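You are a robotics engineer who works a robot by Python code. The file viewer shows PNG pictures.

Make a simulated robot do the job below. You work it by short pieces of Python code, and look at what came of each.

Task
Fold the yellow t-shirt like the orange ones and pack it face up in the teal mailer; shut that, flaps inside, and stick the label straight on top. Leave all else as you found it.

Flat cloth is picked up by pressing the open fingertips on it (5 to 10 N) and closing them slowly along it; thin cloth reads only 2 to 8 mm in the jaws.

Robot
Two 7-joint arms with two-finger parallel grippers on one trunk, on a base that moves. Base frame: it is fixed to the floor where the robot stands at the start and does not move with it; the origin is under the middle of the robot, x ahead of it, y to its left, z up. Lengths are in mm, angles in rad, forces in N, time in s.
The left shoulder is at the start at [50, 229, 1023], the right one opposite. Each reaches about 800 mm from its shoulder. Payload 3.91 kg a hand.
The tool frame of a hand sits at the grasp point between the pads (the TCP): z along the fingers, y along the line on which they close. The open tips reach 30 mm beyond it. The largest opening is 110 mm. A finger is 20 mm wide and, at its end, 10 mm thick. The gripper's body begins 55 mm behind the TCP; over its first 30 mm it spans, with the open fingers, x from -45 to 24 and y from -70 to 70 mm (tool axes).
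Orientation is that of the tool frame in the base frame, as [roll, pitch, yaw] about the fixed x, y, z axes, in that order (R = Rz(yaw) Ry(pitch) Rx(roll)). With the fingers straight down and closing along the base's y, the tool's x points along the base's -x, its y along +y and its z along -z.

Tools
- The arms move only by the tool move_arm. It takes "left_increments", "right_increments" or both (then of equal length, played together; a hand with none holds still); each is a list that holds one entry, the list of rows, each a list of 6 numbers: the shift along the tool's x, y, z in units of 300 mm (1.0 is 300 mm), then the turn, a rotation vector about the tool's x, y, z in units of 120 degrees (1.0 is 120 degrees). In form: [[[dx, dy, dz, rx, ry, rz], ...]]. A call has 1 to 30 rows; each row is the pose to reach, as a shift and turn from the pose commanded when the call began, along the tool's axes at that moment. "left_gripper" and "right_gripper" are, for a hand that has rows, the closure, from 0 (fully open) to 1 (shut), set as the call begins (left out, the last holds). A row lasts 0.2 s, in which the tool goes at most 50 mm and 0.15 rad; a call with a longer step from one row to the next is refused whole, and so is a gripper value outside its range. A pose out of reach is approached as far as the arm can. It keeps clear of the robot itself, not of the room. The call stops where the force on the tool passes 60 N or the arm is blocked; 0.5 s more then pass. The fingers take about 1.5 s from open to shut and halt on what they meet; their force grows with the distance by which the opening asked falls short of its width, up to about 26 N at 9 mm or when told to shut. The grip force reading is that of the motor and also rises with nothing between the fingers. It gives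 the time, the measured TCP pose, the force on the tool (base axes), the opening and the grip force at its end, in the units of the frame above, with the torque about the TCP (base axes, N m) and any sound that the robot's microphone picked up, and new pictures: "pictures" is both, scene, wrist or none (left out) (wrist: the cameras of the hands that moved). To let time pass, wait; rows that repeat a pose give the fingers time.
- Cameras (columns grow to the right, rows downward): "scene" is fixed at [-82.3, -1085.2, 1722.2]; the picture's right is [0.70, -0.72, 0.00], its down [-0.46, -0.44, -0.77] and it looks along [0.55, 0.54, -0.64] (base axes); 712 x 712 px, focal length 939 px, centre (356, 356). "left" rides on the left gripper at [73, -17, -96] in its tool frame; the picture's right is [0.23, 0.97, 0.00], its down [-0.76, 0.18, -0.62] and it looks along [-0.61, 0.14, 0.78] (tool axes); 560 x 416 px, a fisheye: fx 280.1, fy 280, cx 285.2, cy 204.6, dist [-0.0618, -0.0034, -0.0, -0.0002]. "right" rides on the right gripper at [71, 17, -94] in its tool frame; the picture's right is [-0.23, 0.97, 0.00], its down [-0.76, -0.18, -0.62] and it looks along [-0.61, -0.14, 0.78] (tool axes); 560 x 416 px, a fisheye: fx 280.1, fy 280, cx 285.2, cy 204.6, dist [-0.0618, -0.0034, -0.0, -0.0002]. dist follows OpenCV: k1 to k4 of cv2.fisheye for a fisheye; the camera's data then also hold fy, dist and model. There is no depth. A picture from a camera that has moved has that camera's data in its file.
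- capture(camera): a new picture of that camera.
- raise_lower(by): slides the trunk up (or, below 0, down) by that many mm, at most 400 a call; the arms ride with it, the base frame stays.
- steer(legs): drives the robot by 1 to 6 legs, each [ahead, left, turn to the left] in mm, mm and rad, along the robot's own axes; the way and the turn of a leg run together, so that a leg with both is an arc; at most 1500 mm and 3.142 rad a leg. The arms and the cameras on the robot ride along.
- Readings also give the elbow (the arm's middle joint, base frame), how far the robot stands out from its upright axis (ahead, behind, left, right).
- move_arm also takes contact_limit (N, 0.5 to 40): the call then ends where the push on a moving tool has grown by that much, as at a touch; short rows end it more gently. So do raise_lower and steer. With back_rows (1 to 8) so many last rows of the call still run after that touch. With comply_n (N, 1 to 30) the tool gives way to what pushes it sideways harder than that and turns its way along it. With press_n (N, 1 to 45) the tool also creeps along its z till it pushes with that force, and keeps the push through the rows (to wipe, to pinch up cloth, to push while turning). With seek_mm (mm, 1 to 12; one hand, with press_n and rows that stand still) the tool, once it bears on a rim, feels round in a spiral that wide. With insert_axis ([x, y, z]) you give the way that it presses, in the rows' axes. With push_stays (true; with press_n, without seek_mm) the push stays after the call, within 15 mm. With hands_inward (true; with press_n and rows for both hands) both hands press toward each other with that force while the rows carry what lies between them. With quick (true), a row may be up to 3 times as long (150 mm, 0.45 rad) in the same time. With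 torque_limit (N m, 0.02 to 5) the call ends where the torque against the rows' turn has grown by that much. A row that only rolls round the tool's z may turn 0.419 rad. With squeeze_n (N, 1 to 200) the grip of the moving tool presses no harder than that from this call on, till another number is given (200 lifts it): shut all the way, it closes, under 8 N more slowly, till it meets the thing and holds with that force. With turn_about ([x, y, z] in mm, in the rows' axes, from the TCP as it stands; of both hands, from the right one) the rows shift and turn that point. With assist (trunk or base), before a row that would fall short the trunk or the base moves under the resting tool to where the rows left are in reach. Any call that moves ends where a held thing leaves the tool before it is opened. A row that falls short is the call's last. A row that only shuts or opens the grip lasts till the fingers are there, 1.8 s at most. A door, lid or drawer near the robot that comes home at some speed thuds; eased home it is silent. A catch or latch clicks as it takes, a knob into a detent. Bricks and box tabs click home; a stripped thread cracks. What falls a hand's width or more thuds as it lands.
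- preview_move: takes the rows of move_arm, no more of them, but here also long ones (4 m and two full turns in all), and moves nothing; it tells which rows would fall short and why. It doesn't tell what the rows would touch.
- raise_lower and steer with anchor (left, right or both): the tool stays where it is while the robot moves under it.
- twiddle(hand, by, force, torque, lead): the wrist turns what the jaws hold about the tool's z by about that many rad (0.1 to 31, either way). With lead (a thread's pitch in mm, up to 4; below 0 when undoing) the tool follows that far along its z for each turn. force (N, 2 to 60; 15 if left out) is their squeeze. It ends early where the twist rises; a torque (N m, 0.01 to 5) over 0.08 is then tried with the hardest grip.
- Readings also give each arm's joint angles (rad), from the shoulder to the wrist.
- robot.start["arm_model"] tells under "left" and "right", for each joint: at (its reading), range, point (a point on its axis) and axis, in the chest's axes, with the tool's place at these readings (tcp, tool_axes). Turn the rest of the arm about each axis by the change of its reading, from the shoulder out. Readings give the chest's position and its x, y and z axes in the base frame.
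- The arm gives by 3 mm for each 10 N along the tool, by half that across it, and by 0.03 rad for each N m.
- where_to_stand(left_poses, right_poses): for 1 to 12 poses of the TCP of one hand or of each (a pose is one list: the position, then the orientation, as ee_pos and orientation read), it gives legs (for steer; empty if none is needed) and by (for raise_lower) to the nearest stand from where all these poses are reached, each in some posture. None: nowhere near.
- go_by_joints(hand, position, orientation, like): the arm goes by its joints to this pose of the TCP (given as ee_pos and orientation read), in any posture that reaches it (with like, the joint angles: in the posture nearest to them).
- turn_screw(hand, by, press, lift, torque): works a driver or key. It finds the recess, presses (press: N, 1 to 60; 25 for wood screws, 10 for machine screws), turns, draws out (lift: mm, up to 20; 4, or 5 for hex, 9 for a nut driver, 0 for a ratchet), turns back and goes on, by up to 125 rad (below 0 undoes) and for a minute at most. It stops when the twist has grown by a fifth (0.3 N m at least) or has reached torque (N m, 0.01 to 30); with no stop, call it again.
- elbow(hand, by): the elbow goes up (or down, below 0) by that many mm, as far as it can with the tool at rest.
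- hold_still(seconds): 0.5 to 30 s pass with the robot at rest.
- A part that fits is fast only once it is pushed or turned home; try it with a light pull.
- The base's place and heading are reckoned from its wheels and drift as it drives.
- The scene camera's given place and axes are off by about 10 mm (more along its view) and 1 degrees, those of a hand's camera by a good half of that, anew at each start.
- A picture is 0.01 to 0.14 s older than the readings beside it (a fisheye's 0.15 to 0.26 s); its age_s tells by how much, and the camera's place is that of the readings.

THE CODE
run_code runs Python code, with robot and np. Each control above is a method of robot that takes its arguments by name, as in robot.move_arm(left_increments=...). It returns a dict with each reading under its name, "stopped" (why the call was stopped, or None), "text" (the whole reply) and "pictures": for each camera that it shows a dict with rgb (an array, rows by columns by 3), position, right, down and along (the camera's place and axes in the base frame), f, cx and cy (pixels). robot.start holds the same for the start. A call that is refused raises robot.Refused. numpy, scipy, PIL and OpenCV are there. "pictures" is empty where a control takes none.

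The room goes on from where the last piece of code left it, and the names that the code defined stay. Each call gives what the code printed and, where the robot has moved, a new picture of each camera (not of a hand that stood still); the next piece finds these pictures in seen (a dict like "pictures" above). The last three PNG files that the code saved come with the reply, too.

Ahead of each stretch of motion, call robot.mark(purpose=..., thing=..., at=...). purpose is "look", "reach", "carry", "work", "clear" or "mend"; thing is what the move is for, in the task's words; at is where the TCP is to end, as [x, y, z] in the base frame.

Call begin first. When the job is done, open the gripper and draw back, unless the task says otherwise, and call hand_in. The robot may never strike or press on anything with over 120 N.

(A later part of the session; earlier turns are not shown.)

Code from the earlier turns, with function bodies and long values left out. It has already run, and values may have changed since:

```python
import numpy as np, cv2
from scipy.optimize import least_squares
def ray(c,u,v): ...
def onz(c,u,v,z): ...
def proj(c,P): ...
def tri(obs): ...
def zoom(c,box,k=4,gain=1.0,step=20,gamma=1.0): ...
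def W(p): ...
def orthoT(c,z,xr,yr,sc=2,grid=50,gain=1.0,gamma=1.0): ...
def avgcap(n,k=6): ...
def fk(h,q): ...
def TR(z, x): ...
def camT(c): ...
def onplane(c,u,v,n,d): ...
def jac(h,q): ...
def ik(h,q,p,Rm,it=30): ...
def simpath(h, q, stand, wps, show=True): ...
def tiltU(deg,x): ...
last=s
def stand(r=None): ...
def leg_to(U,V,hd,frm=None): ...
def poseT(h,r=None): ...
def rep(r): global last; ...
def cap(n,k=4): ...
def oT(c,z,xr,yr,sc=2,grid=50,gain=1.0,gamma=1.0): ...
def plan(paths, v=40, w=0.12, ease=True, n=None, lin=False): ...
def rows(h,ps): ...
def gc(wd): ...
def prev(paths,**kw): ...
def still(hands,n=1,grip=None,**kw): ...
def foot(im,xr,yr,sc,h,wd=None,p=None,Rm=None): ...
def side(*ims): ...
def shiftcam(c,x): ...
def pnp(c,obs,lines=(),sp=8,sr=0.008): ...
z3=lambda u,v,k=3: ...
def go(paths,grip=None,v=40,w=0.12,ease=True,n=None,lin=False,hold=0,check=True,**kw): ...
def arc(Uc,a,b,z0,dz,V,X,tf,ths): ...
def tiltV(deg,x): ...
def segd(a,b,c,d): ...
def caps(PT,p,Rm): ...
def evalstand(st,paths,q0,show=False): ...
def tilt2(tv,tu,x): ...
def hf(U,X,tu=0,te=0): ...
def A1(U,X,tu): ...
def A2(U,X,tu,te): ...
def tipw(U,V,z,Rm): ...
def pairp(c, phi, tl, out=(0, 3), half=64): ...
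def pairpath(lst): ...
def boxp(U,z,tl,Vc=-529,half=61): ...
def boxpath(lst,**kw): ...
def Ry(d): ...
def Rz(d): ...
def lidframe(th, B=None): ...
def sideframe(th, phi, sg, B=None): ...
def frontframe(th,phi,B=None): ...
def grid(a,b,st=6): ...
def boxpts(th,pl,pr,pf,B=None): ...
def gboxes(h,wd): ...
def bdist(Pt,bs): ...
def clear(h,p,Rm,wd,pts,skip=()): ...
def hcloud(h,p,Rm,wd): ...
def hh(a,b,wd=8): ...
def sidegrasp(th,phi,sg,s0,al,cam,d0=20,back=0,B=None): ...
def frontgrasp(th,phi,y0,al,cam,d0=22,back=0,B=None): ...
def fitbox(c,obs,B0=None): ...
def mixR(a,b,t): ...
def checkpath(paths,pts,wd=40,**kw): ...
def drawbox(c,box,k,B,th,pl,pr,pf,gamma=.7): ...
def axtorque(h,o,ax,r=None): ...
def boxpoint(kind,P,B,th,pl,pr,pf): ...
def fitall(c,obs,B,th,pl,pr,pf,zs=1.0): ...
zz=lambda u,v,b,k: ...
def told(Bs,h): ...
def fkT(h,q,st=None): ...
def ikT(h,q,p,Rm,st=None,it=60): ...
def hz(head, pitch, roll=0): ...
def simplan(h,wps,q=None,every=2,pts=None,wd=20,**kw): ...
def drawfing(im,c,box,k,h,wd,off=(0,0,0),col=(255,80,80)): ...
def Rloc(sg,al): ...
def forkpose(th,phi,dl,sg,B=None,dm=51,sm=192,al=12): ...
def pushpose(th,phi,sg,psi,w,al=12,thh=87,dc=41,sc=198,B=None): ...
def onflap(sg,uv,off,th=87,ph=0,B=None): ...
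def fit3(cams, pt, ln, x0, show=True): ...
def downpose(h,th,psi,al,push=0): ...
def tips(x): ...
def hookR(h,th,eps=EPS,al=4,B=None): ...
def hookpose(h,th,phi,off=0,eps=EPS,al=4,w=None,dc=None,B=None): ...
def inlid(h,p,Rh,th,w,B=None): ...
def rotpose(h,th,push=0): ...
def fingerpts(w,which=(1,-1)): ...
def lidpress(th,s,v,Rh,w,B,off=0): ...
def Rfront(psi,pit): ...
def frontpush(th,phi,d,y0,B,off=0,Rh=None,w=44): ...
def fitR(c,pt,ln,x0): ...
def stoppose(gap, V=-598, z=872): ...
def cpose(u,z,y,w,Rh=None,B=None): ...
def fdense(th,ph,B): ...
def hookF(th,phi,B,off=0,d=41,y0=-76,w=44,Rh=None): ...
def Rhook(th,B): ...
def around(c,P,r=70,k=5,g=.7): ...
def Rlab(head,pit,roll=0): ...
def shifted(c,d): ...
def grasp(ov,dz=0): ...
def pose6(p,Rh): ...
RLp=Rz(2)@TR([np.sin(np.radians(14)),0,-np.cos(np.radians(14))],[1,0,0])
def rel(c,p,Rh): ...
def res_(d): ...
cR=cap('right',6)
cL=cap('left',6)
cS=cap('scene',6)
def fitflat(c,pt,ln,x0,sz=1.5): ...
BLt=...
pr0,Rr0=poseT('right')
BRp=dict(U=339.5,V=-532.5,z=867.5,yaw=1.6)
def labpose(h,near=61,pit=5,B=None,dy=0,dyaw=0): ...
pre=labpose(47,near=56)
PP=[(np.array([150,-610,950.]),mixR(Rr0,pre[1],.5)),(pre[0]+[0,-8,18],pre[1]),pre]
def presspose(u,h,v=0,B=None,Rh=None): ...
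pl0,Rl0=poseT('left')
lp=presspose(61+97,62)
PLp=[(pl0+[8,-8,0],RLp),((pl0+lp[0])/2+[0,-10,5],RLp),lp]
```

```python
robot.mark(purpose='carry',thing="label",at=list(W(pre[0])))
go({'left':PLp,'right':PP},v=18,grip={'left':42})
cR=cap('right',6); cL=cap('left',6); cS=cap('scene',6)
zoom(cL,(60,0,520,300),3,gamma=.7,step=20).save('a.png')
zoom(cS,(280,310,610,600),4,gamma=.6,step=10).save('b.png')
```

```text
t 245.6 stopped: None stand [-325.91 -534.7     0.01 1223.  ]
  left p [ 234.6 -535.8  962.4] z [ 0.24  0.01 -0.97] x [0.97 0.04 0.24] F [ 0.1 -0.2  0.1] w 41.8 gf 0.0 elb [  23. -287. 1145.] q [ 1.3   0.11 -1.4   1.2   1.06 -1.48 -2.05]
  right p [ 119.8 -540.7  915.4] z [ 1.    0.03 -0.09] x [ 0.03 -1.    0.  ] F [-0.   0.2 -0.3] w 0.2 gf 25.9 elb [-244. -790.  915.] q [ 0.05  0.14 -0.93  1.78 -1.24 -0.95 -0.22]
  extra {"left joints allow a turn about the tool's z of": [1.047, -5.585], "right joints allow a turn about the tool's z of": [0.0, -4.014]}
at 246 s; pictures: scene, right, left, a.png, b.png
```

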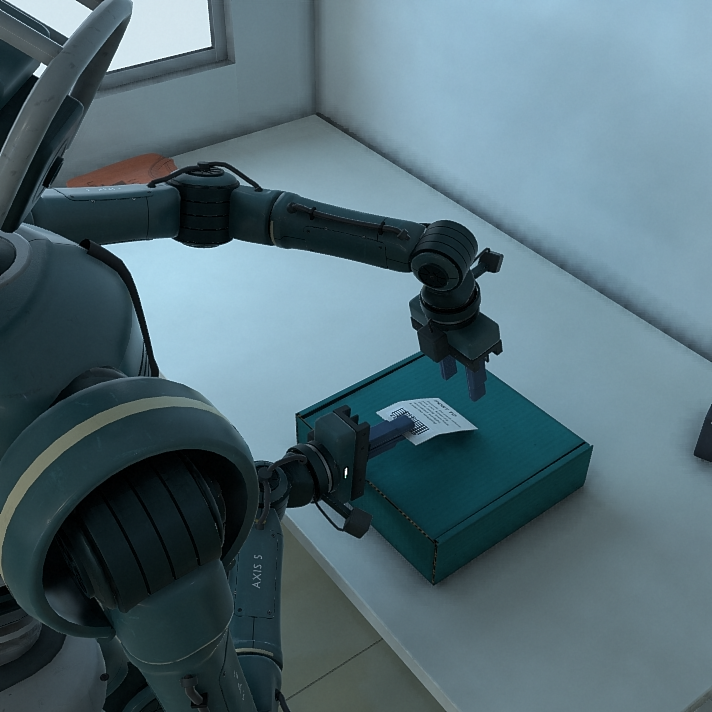

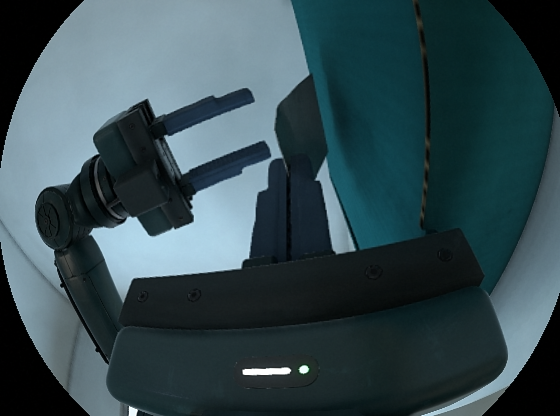

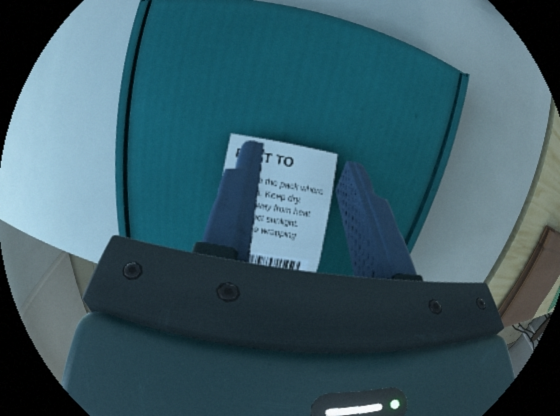

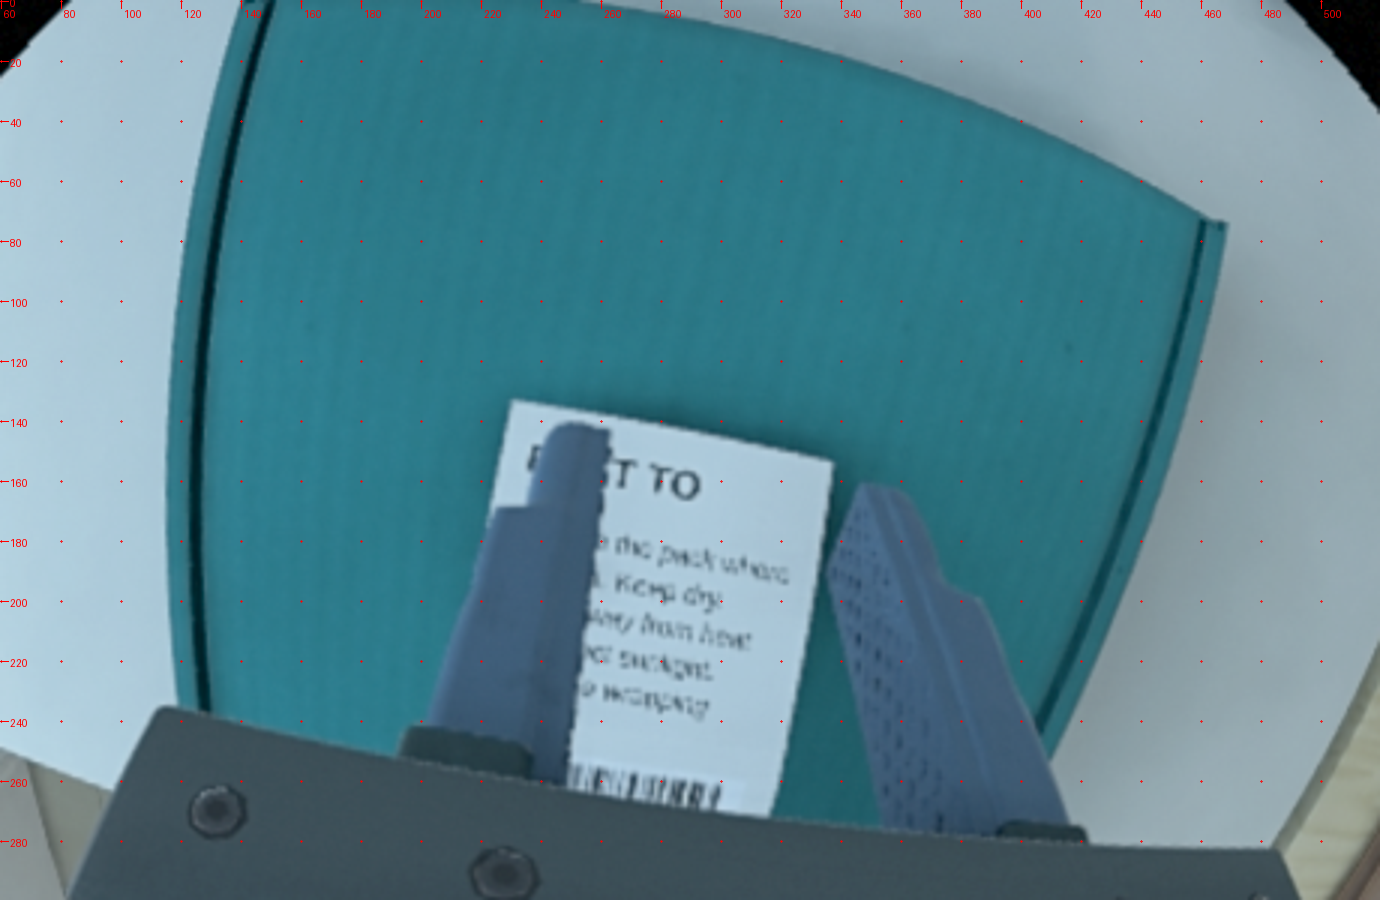

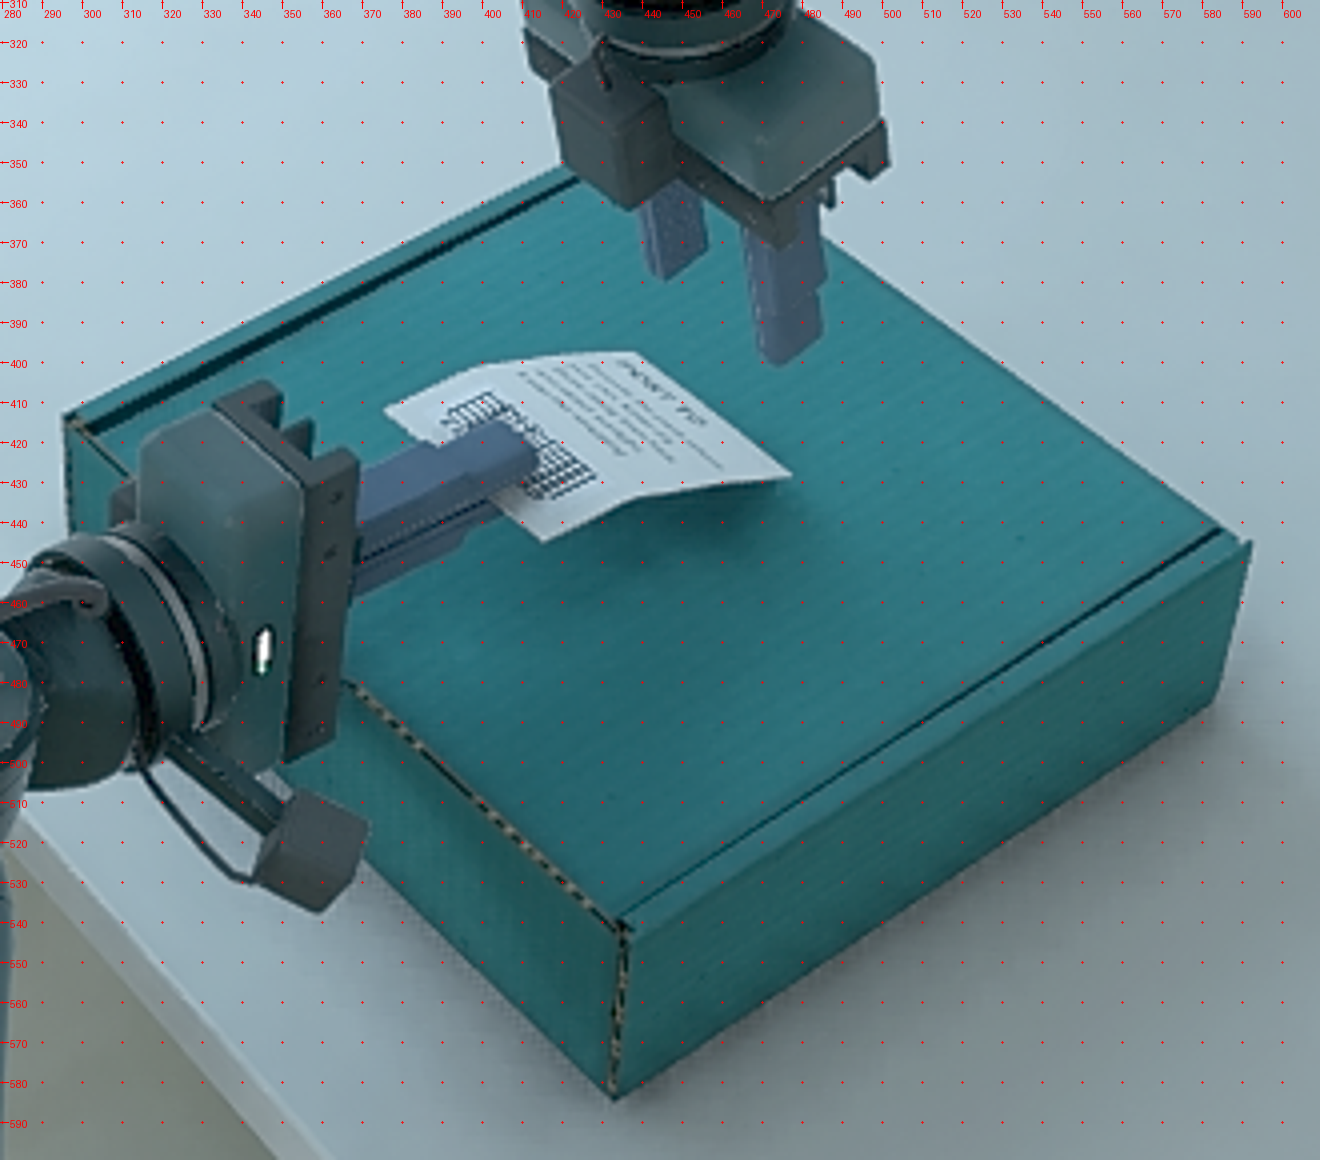

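```python
BLt=fitflat(cL,[([1.5,-139,0],(468.5,73.5))],[([0,139,0],[-265,139,0],[(140,0),(119,90),(115,160),(118,234)]),([0,130.5,0],[-265,130.5,0],[(149.5,0),(131,80),(125,150),(127,236)]),
   ([1.5,139,0],[1.5,-139,0],[(256,0),(350,21),(420,51)]),([0,-130.5,0],[-265,-130.5,0],[(460,73),(445,140),(420,210),(405,244)])],[342,-531,869,2])
BSt=fitflat(cS,[([1.5,139,0],(445,338)),([1.5,-139,0],(592.5,444.5)),([1.5,-139,-72],(583,485)),([-266,-139,-72],(433,584.5)),([-266,139,0],(295,412.5)),([-266,-139,0],(438,542))],[],[343,-538,868.6,2],sz=.5)
def tobox(c,B):
    Rb=Rz(B['yaw']); c2=dict(c); c2['position']=(np.array(c['position'])-[B['U'],B['V'],B['z']])@Rb+[266,0,0]
    for k in('right','down','along'): c2[k]=np.array(c[k])@Rb
    return c2
bL,bS=tobox(cL,BLt),tobox(cS,BSt)
fl,e1=tri([(bL,230,132.7),(bS,438.5,397.3)]); fr,e2=tri([(bL,337.5,153.3),(bS,477.5,428)]); print('far',np.round(fl,1),np.round(fr,1),e1,e2,'yaw',np.degrees(np.arctan2(-(fl-fr)[0],(fl-fr)[1])))
zf=(fl[2]+fr[2])/2
for z in(zf,): print('left cam, level',onz(bL,230,132.7,z),onz(bL,337.5,153.3,z))
zn=zf+23.5+112*np.sin(np.radians(5)); nl,nr=onz(bS,375.3,411.5,zn),onz(bS,415,444.5,zn); print('near',np.round(nl,1),np.round(nr,1),'right edge pt',onz(bL,316,271,zn-3))
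BRq_=fitflat(cR,[],[([-266,139,0],[-266,-139,0],[(417,0),(426,80),(427,160),(422,228)]),([-266,139,-72],[-266,-139,-72],[(543,60),(553,130),(530,240)]),([1.5,139,0],[1.5,-139,0],[(291,0),(310,72)]),([0,139,0],[-265,139,0],[(331,180),(355,250)])],[339,-532,867.5,1.6],sz=4)
pr0,Rr0=poseT('right'); print('near edge by right cam',np.round((pr0+Rr0@[-2,0,10]-[BRq_['U'],BRq_['V'],BRq_['z']])@Rz(BRq_['yaw'])+[266,0,0],1))
```

```text
[ 342.3 -530.   869.2    2.2] [-1.8  1.2  1.   1.4  0.2  0.7  0.  -0.7 -1.6 -1.  -0.3 -0.3  1.9 -0.1 -0.5  0.6  1.1]
[ 343.7 -537.6  868.7    1.8] [ 0.8  0.4 -0.5 -0.4  0.  -2.  -0.1 -1.1  1.4  1.3 -1.3  2.1]
far [165.5  42.2   7.9] [165.2 -34.5   9. ] [array([-0.2,  0.1]), array([0.1, 0. ])] [array([-1.3,  0.7]), array([0.8, 0. ])] yaw -0.20403704765426756
left cam, level [165.702  42.047   8.436] [165.856 -35.499   8.436]
near [56.4 43.8 41.7] [ 57.2 -31.9  41.7] right edge pt [ 83.874 -35.952  38.698]
[ 338.7 -512.3  869.1    7.5] [ 6.7  0.1 -3.8 -5.5 -7.2  4.   5.   1.7  1.1 -1.7  1.7]
near edge by right cam [55.4  1.2 45.4]
at 246 s; pictures: none, as the robot has not moved
```

```python
Rb=Rz(1.7)
PP=[(pr0+Rb@[2,-4.5,-5],Rr0),(pr0+Rb@[1,-4.5,-13],Rr0),(pr0+Rb@[-1,-4.5,-22.5],Rr0)]
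BLt['z']=869.0
PLp=[presspose(153,h_) for h_ in(50,30,12)]
robot.mark(purpose='carry',thing="label",at=list(W(PP[-1][0])))
go({'left':PLp,'right':PP},v=9)
cR=cap('right',4); cS=cap('scene',4); cL=cap('left',4)
side(zoom(cS,(340,360,520,480),5,gamma=.6,step=10),zoom(cR,(220,40,400,240),3,gamma=.45,step=10)).save('a.png')
```

```text
t 247.6 stopped: None stand [-325.91 -534.7     0.01 1223.1 ]
  left p [ 231.  -533.8  912.1] z [ 0.24  0.02 -0.97] x [0.97 0.04 0.24] F [ 0.3 -0.   0.2] w 41.8 gf 0.1 elb [  16. -289. 1121.] q [ 1.23  0.11 -1.45  1.16  1.   -1.4  -2.05]
  right p [ 119.1 -545.1  892.9] z [ 1.    0.03 -0.09] x [ 0.03 -1.    0.  ] F [-0.2 -0.  -0.4] w 0.2 gf 26.0 elb [-247. -795.  915.] q [ 0.04  0.15 -0.93  1.72 -1.3  -0.93 -0.13]
  extra {"left joints allow a turn about the tool's z of": [1.047, -5.585], "right joints allow a turn about the tool's z of": [0.175, -3.84]}
at 248 s; pictures: scene, right, left, a.png
```

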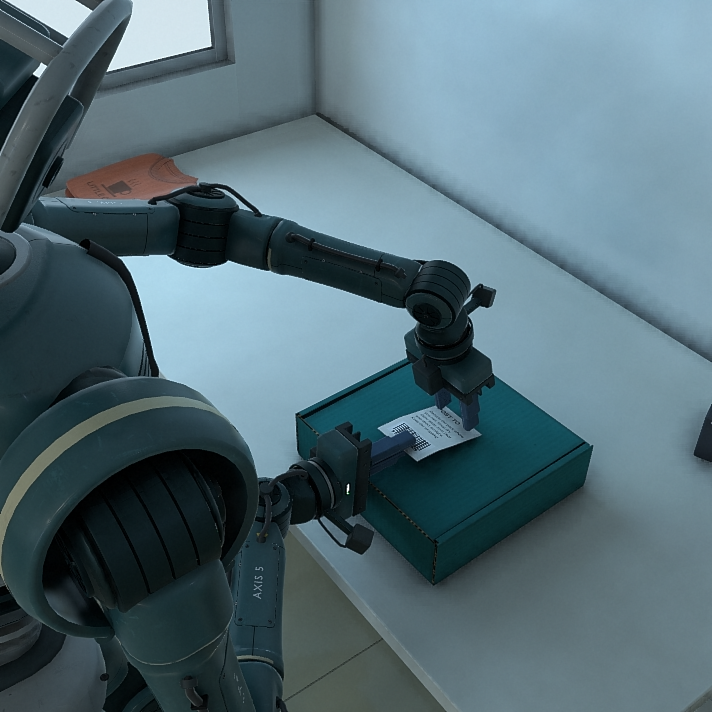

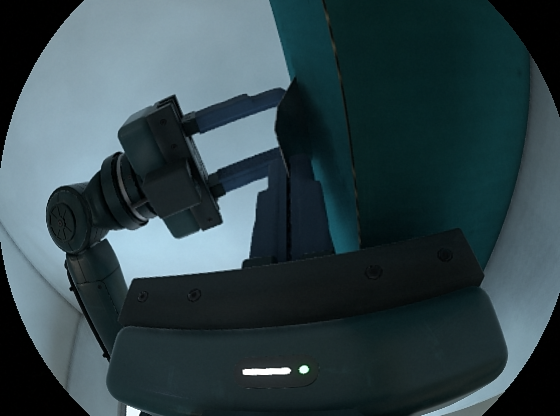

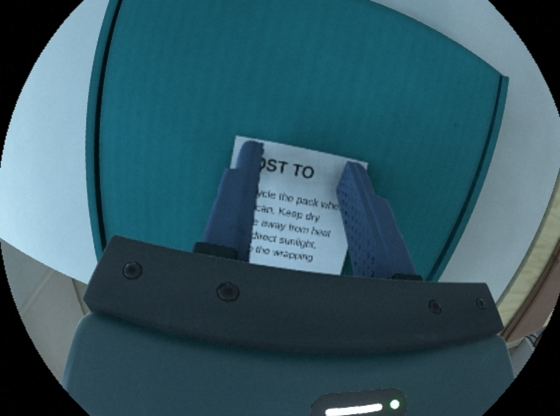

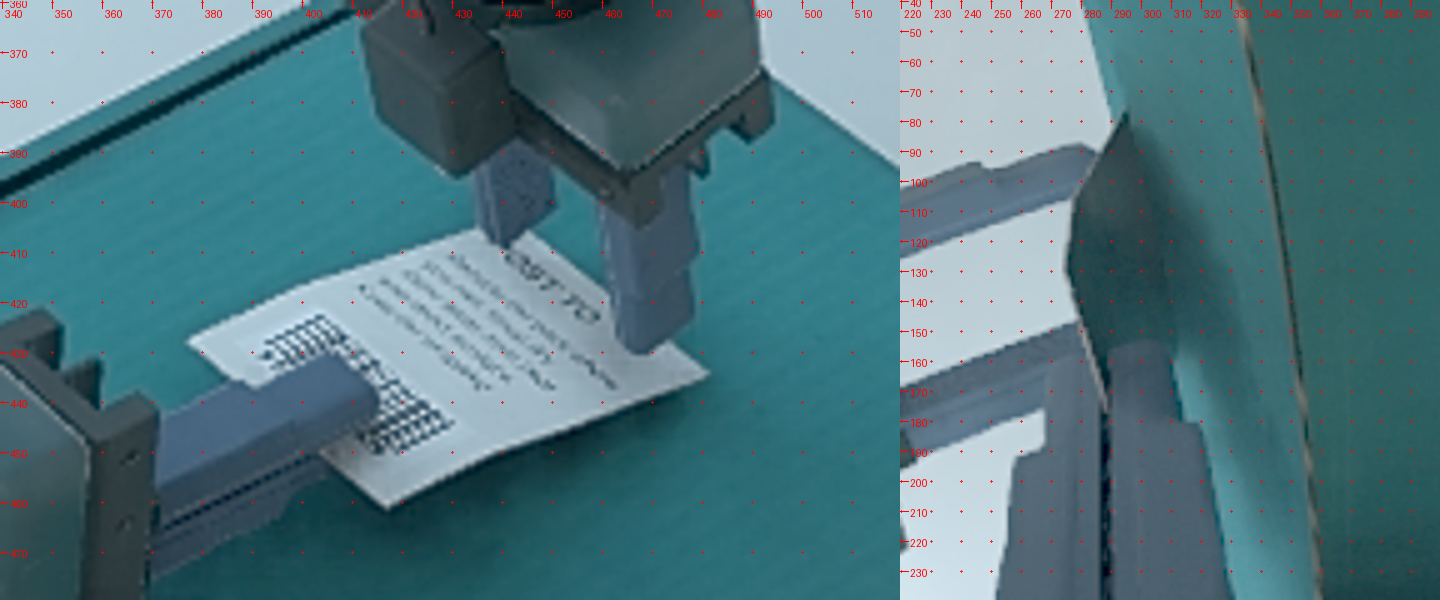

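```python
lp=presspose(153,0)
robot.mark(purpose='work',thing="label",at=list(W(lp[0])))
still(['left'],8,press_n=10,push_stays=True)
cR=cap('right',4); cS=cap('scene',4); cL=cap('left',4)
p,Rh=poseT('left'); print('tip z',(fingerpts(42)@Rh.T+p)[:,2].min()-2)
side(zoom(cS,(340,360,520,480),5,gamma=.6,step=10),zoom(cR,(220,40,400,240),3,gamma=.45,step=10)).save('a.png')
```

```text
t 249.3 stopped: None stand [-325.91 -534.7     0.01 1223.1 ]
  left p [ 233.2 -534.5  903.2] z [ 0.25  0.01 -0.97] x [0.97 0.03 0.25] F [-3.4  0.2  9.6] w 41.8 gf 0.8 elb [  14. -292. 1116.] q [ 1.21  0.1  -1.45  1.14  0.99 -1.38 -2.06]
  right p [ 119.7 -545.2  892.4] z [ 1.    0.03 -0.09] x [ 0.03 -1.   -0.  ] F [ 3.1  0.7 -2.5] w 0.2 gf 26.0 elb [-245. -795.  915.] q [ 0.04  0.15 -0.93  1.72 -1.29 -0.93 -0.13]
  extra {'left_mean force': [-2.07, 0.63, 6.23], 'left_still pressing with': 10, 'right_mean force': [2.2, 0.12, -1.89], "left joints allow a turn about the tool's z of": [1.047, -5.585]}
tip z 871.9904477837291
at 249 s; pictures: scene, left, a.png
```

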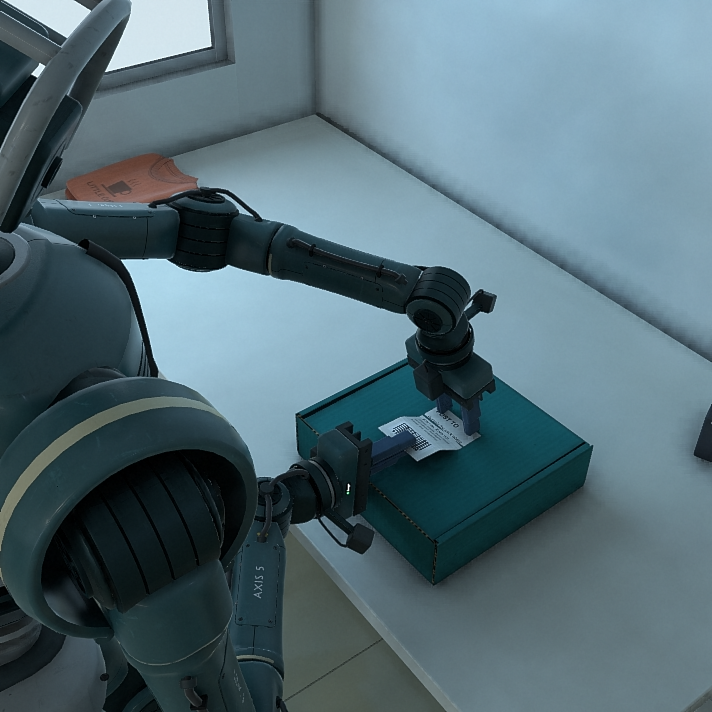

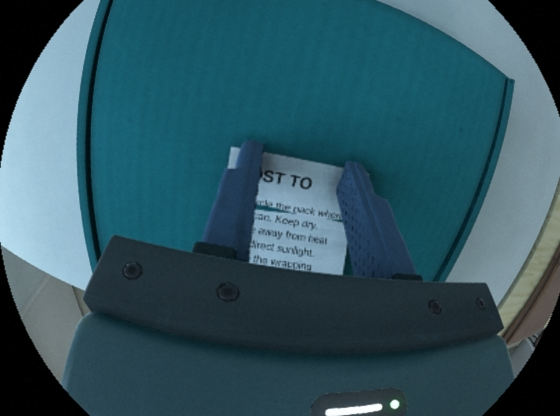

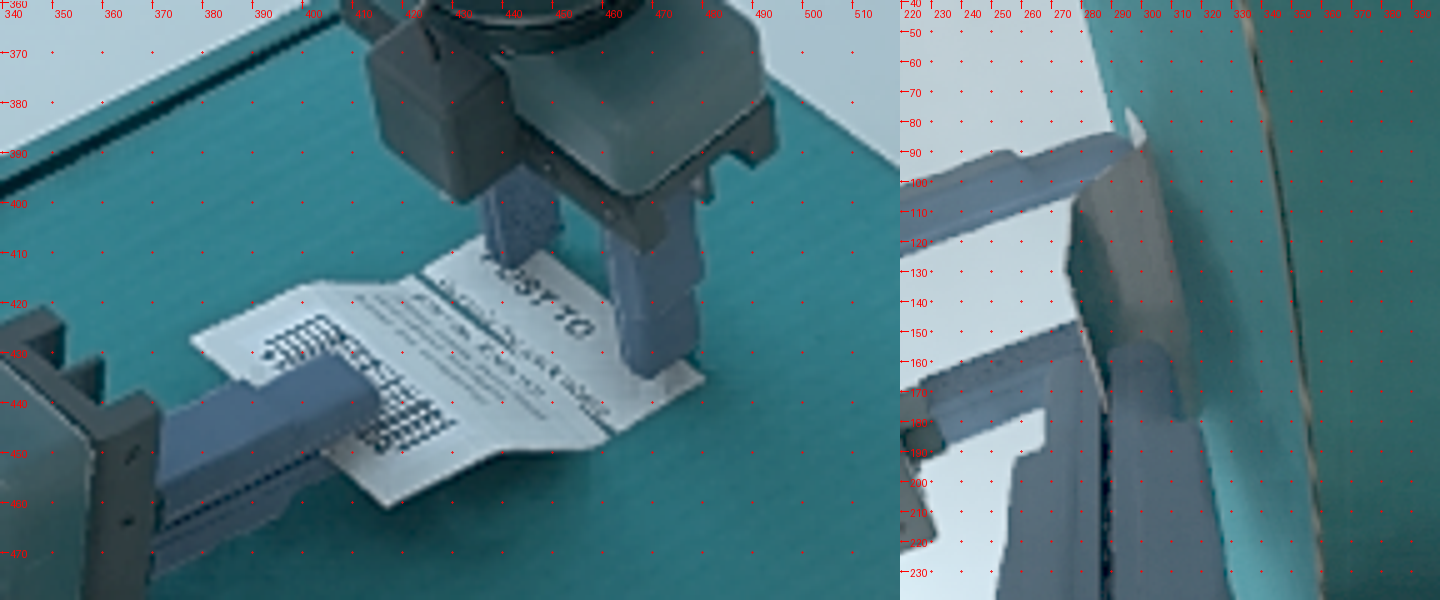

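```python
pr0,Rr0=poseT('right')
PP=[(pr0+Rb@[1.5,0,2],Rr0),(pr0+Rb@[0,0,4],Rr0),(pr0+Rb@[-16,0,5],Rr0),(pr0+Rb@[-38,-2,8],Rr0)]
pl=[PP[0],PP[1],(pr0+Rb@[-1,0,4.5],Rr0)]+[(pr0+Rb@[-u_,-v_,z_],Rr0) for u_,v_,z_ in((6,0,5),(14,0,5.5),(24,1,6.5),(33,3,8),(39,6,10))]
a=dict(right_increments=[rows('right',pl)])
tx=robot.preview_move(**a)['text']; print(tx)
robot.mark(purpose='clear',thing="label",at=list(W(pl[-1][0])))
if tx.startswith('every row'):
    rep(robot.move_arm(**a,right_gripper=gc(14)))
    cR=cap('right',4); cS=cap('scene',4); cL=cap('left',4)
    side(zoom(cS,(340,360,520,480),5,gamma=.6,step=10),zoom(cR,(220,40,400,240),3,gamma=.45,step=10)).save('a.png')
```

```text
every row is in reach
t 251.9 stopped: None stand [-325.91 -534.7     0.01 1223.5 ]
  left p [ 233.2 -534.6  903.1] z [ 0.25  0.01 -0.97] x [0.97 0.03 0.25] F [-3.5  1.2  9.9] w 41.8 gf 0.3 elb [  14. -293. 1117.] q [ 1.21  0.09 -1.45  1.13  0.99 -1.38 -2.06]
  right p [  80.4 -552.8  902.4] z [ 1.    0.03 -0.09] x [ 0.03 -1.    0.  ] F [-0.3  0.4 -0.7] w 14.3 gf 0.1 elb [-254. -821.  919.] q [ 0.02  0.24 -1.04  1.84 -1.28 -1.06 -0.13]
  extra {'left_still pressing with': 10, "right joints allow a turn about the tool's z of": [0.0, -3.84]}
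at 252 s; pictures: scene, right, a.png
```

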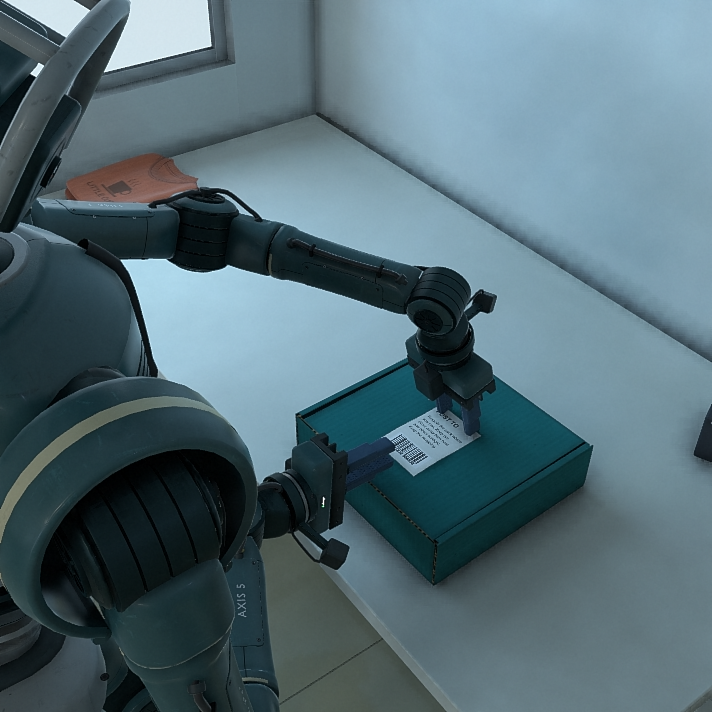

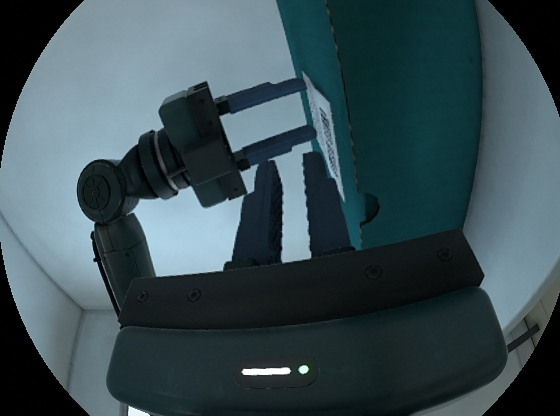

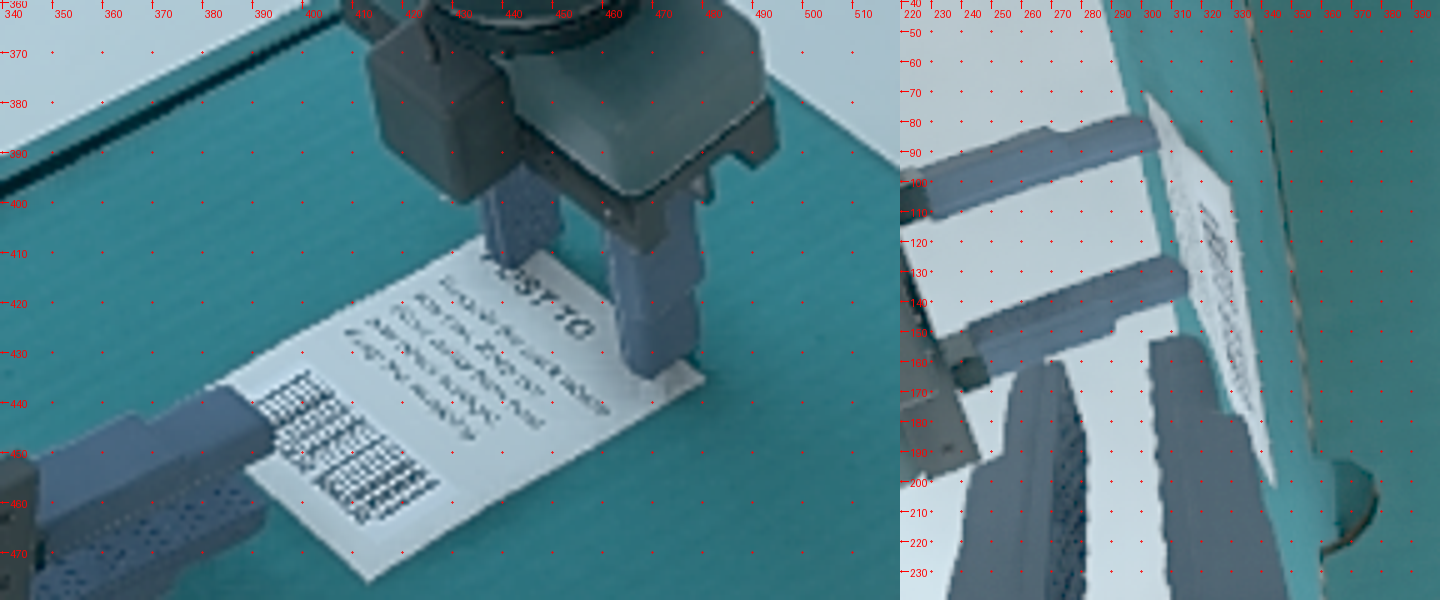

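```python
BLt['z']=871.5
pr0,Rr0=poseT('right'); pl0,Rl0=poseT('left')
RO=Rlab(18,12)
PRo=[(pr0+[-10,-12,14],Rr0),(pr0+[-14,-70,42],mixR(Rr0,RO,.45)),(np.array([70,-730,965.]),RO)]
PLp=[(pl0+[-3,0,9],RLp),presspose(130,13),presspose(112,3.5)]
robot.mark(purpose='reach',thing="label",at=list(W(PLp[-1][0])))
go({'left':PLp,'right':PRo},v=22)
robot.mark(purpose='work',thing="label",at=list(W(presspose(112,0)[0])))
still(['left'],6,press_n=11)
pl0,Rl0=poseT('left')
PLp=[(pl0+[-3,0,9],RLp),presspose(89,13),presspose(70,3.5)]
robot.mark(purpose='reach',thing="label",at=list(W(PLp[-1][0])))
go({'left':PLp},v=14)
robot.mark(purpose='work',thing="label",at=list(W(presspose(70,0)[0])))
still(['left'],6,press_n=11)
cR=cap('right',4); cS=cap('scene',4); cL=cap('left',4)
zoom(cS,(280,310,610,600),3,gamma=.6,step=10).save('a.png')
```

```text
t 254.6 stopped: None stand [-325.8  -534.78    0.01 1223.2 ]
  left p [ 190.7 -535.2  902.5] z [ 0.25  0.01 -0.97] x [0.97 0.04 0.25] F [ 1.3 -0.9  3.5] w 41.6 gf 0.0 elb [   9. -268. 1108.] q [ 1.18  0.17 -1.46  1.36  0.96 -1.44 -1.92]
  right p [  70.4 -729.4  964.6] z [ 0.93  0.31 -0.21] x [ 0.31 -0.95  0.  ] F [ 0.2  0.1 -0.6] w 14.3 gf 0.0 elb [ -267. -1033.  1068.] q [-0.09  1.09 -0.74  2.34 -0.79 -0.7   0.  ]
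  extra {"left joints allow a turn about the tool's z of": [1.222, -5.585], "right joints allow a turn about the tool's z of": [4.887, -3.316]}
t 255.9 stopped: None stand [-325.81 -534.68    0.01 1223.1 ]
  left p [ 190.7 -535.4  902.3] z [ 0.24  0.01 -0.97] x [0.97 0.04 0.24] F [-1.3 -0.1  9.8] w 41.8 gf 0.0 elb [   9. -270. 1108.] q [ 1.18  0.17 -1.46  1.35  0.96 -1.44 -1.92]
  right p [  69.9 -729.5  964.4] z [ 0.93  0.3  -0.21] x [ 0.31 -0.95  0.  ] F [-0.1  0.2 -0.6] w 14.3 gf 0.1 elb [ -267. -1033.  1068.] q [-0.09  1.09 -0.74  2.34 -0.79 -0.7   0.  ]
  extra {'left_mean force': [-1.27, 0.19, 9.31], 'right_mean force': [-0.04, 0.15, -0.63], "left joints allow a turn about the tool's z of": [1.222, -5.585]}
t 257.5 stopped: None stand [-325.8  -534.78    0.01 1223.2 ]
  left p [ 148.6 -536.4  902. ] z [ 0.24 -0.   -0.97] x [0.97 0.03 0.24] F [ 1.1 -0.3  2.3] w 41.6 gf 0.1 elb [   4. -253. 1100.] q [ 1.15  0.22 -1.48  1.54  0.93 -1.49 -1.81]
  right p [  70.6 -729.5  964.3] z [ 0.93  0.3  -0.21] x [ 0.31 -0.95  0.  ] F [-0.3 -0.1 -0.4] w 14.3 gf 0.1 elb [ -267. -1033.  1068.] q [-0.09  1.09 -0.74  2.34 -0.79 -0.7   0.  ]
  extra {"left joints allow a turn about the tool's z of": [1.396, -4.538]}
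t 258.9 stopped: None stand [-325.91 -534.7     0.01 1223.  ]
  left p [ 148.6 -536.8  901.5] z [ 0.24  0.01 -0.97] x [0.97 0.03 0.24] F [-1.7  1.8 10.2] w 42.0 gf 0.7 elb [   4. -255. 1100.] q [ 1.15  0.22 -1.48  1.53  0.93 -1.49 -1.81]
  right p [  70.  -729.2  964.5] z [ 0.93  0.3  -0.21] x [ 0.31 -0.95  0.  ] F [-0.2  0.1 -0.5] w 14.3 gf 0.1 elb [ -267. -1033.  1068.] q [-0.09  1.09 -0.74  2.34 -0.79 -0.7   0.  ]
  extra {'left_mean force': [-1.07, 1.68, 9.34], 'right_mean force': [-0.26, 0.19, -0.49], "left joints allow a turn about the tool's z of": [1.396, -4.538]}
at 259 s; pictures: scene, right, left, a.png
```

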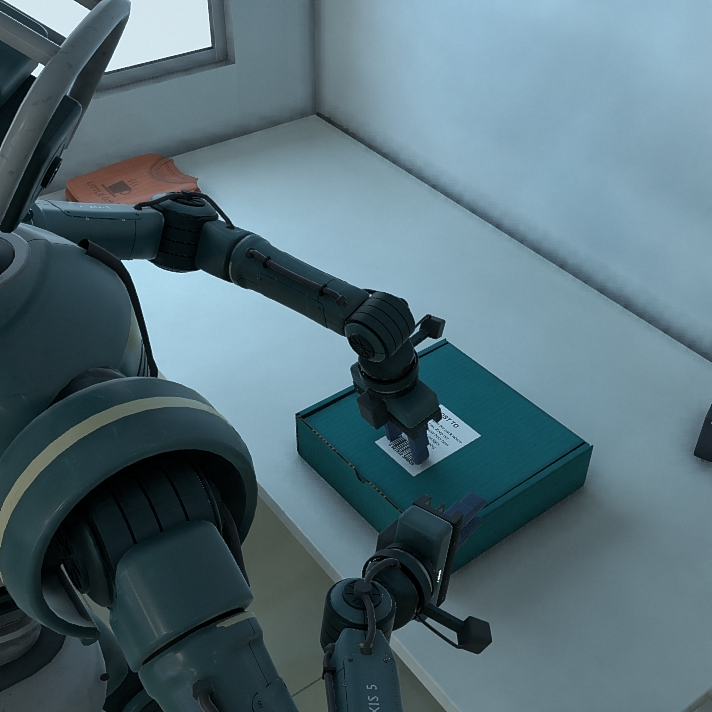

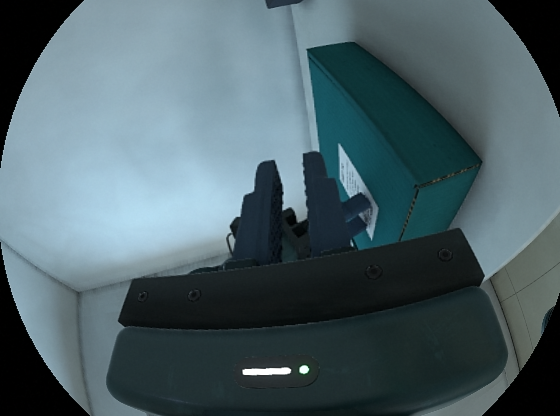

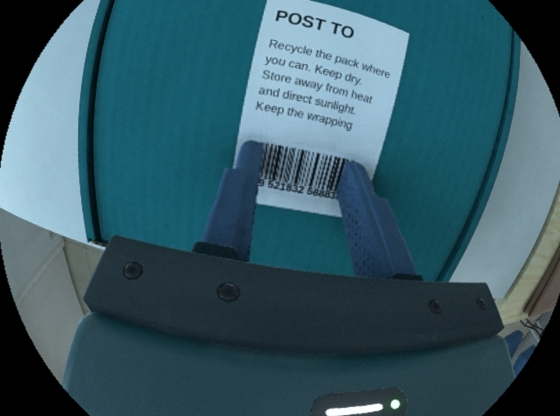

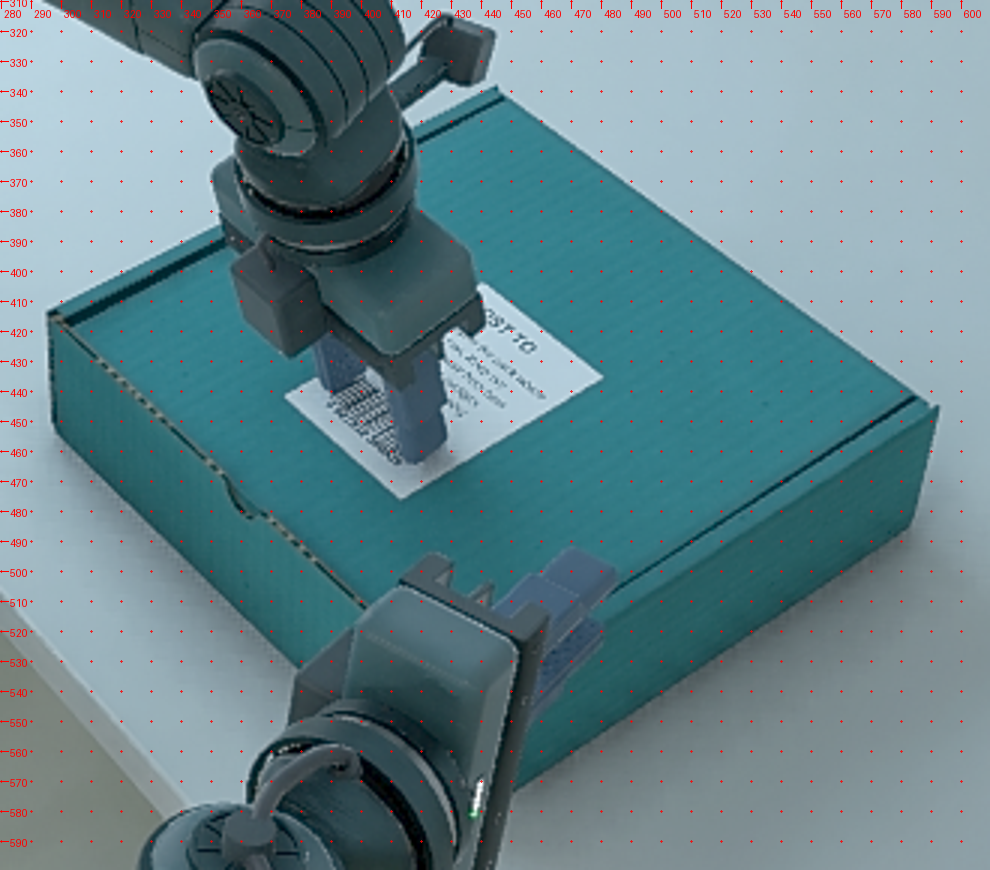

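```python
import inspect
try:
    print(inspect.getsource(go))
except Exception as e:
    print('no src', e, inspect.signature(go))
print(poseT('left')); print(poseT('right'))
print(np.round(RLp,3)); print(np.round(RO,3))
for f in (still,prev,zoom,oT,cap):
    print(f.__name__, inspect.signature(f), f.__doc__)
c=cap('scene')
from PIL import Image
Image.fromarray(c['rgb']).save('now_scene.png')
```

```text
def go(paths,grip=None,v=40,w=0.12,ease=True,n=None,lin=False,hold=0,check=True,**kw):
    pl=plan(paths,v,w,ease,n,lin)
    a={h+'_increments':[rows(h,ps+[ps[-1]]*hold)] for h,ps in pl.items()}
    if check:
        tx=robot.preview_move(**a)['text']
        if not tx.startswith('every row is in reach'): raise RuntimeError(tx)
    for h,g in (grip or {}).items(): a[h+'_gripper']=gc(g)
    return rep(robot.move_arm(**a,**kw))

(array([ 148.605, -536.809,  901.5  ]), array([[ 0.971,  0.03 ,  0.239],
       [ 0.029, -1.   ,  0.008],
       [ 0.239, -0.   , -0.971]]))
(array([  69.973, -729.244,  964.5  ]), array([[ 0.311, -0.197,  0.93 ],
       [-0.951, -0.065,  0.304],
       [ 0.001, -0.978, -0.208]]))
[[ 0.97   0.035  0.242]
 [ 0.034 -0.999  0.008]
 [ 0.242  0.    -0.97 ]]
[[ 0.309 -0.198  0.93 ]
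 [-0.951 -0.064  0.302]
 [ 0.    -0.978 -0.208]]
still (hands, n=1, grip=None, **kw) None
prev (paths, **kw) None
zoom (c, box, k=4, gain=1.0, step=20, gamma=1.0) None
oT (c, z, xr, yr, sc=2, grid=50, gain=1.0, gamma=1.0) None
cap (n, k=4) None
at 259 s; pictures: now_scene.png
```

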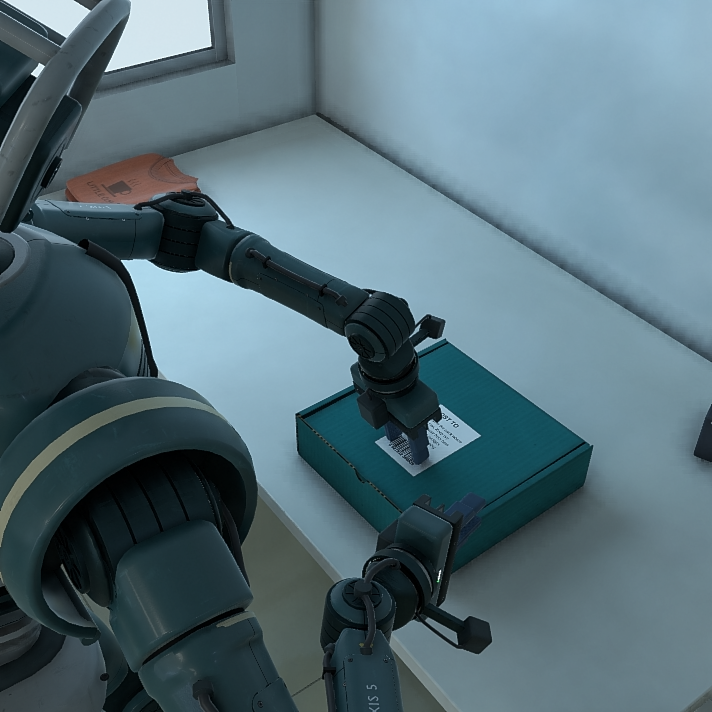

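```python
pL,RL_=poseT('left'); pR,RR_=poseT('right')
up=np.array([146.,-536.8,945.])
endL=np.array([110.,-370.,1010.]); endR=np.array([45.,-790.,985.])
robot.mark(purpose='clear',thing='label',at=[float(x) for x in W(endL)])
r=go({'left':[(up,RLp)]},v=25)
r=go({'left':[(endL,RLp)],'right':[(endR,RO)]},grip={'left':110,'right':110},v=40)
print(poseT('left')[0],poseT('right')[0])
```

```text
t 260.2 stopped: None stand [-325.89 -534.79    0.01 1223.2 ]
  left p [ 147.5 -536.1  940.6] z [ 0.24  0.01 -0.97] x [0.97 0.04 0.24] F [ 0.2  0.  -0.1] w 41.8 gf 0.1 elb [   9. -251. 1116.] q [ 1.2   0.23 -1.44  1.6   0.98 -1.57 -1.79]
  right p [  70.6 -729.5  964.3] z [ 0.93  0.3  -0.21] x [ 0.31 -0.95  0.  ] F [-0.3  0.1 -0.9] w 14.3 gf 0.0 elb [ -267. -1033.  1068.] q [-0.09  1.09 -0.74  2.34 -0.79 -0.7   0.  ]
  extra {"left joints allow a turn about the tool's z of": [1.396, -4.887]}
t 262.6 stopped: None stand [-325.91 -534.7     0.01 1223.2 ]
  left p [ 109.1 -370.6 1008.7] z [ 0.24  0.01 -0.97] x [0.97 0.03 0.24] F [-0.1 -0.2 -0.1] w 110.0 gf 0.0 elb [ -56. -100. 1154.] q [ 1.25  0.78 -1.3   2.06  1.15 -1.64 -1.9 ]
  right p [  44.2 -790.   985.2] z [ 0.93  0.3  -0.21] x [ 0.31 -0.95  0.  ] F [-0.3  0.4 -0.8] w 110.0 gf 0.1 elb [ -268. -1070.  1173.] q [-0.33  1.45 -0.6   2.41 -1.04 -0.77  0.46]
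  extra {"left joints allow a turn about the tool's z of": [1.047, -5.061], "right joints allow a turn about the tool's z of": [5.411, -3.491]}
[ 109.07  -370.599 1008.7  ] [  44.186 -789.979  985.2  ]
at 263 s; pictures: scene, right, left
```

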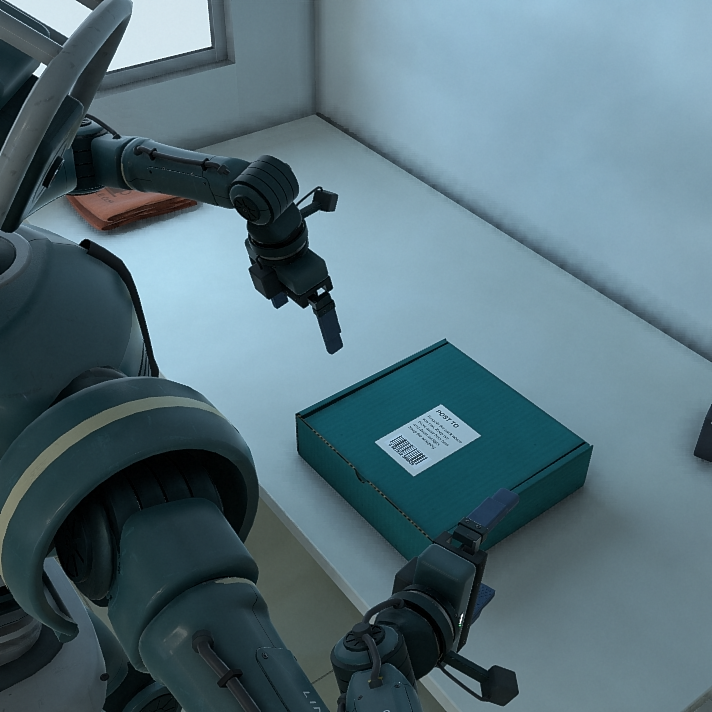

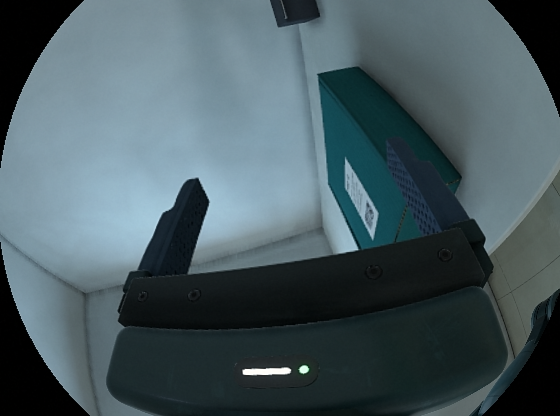

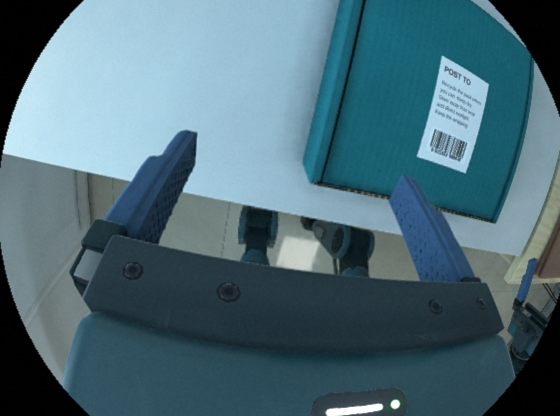

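```python
import cv2
c=cap('scene'); cl=cap('left'); cr=cap('right')
def up_(img,box,k,g=0.7):
    x0,y0,x1,y1=box
    a=(img[y0:y1,x0:x1].astype(float)/255)**g*255
    return Image.fromarray(cv2.resize(a.astype(np.uint8),None,fx=k,fy=k,interpolation=cv2.INTER_CUBIC))
up_(c['rgb'],(280,320,610,590),3.2).save('f_scene.png')
up_(cl['rgb'],(290,0,550,240),3.6).save('f_left.png')
up_(cr['rgb'],(290,50,480,260),4).save('f_right.png')
```

```text
at 263 s; pictures: f_scene.png, f_left.png, f_right.png
```

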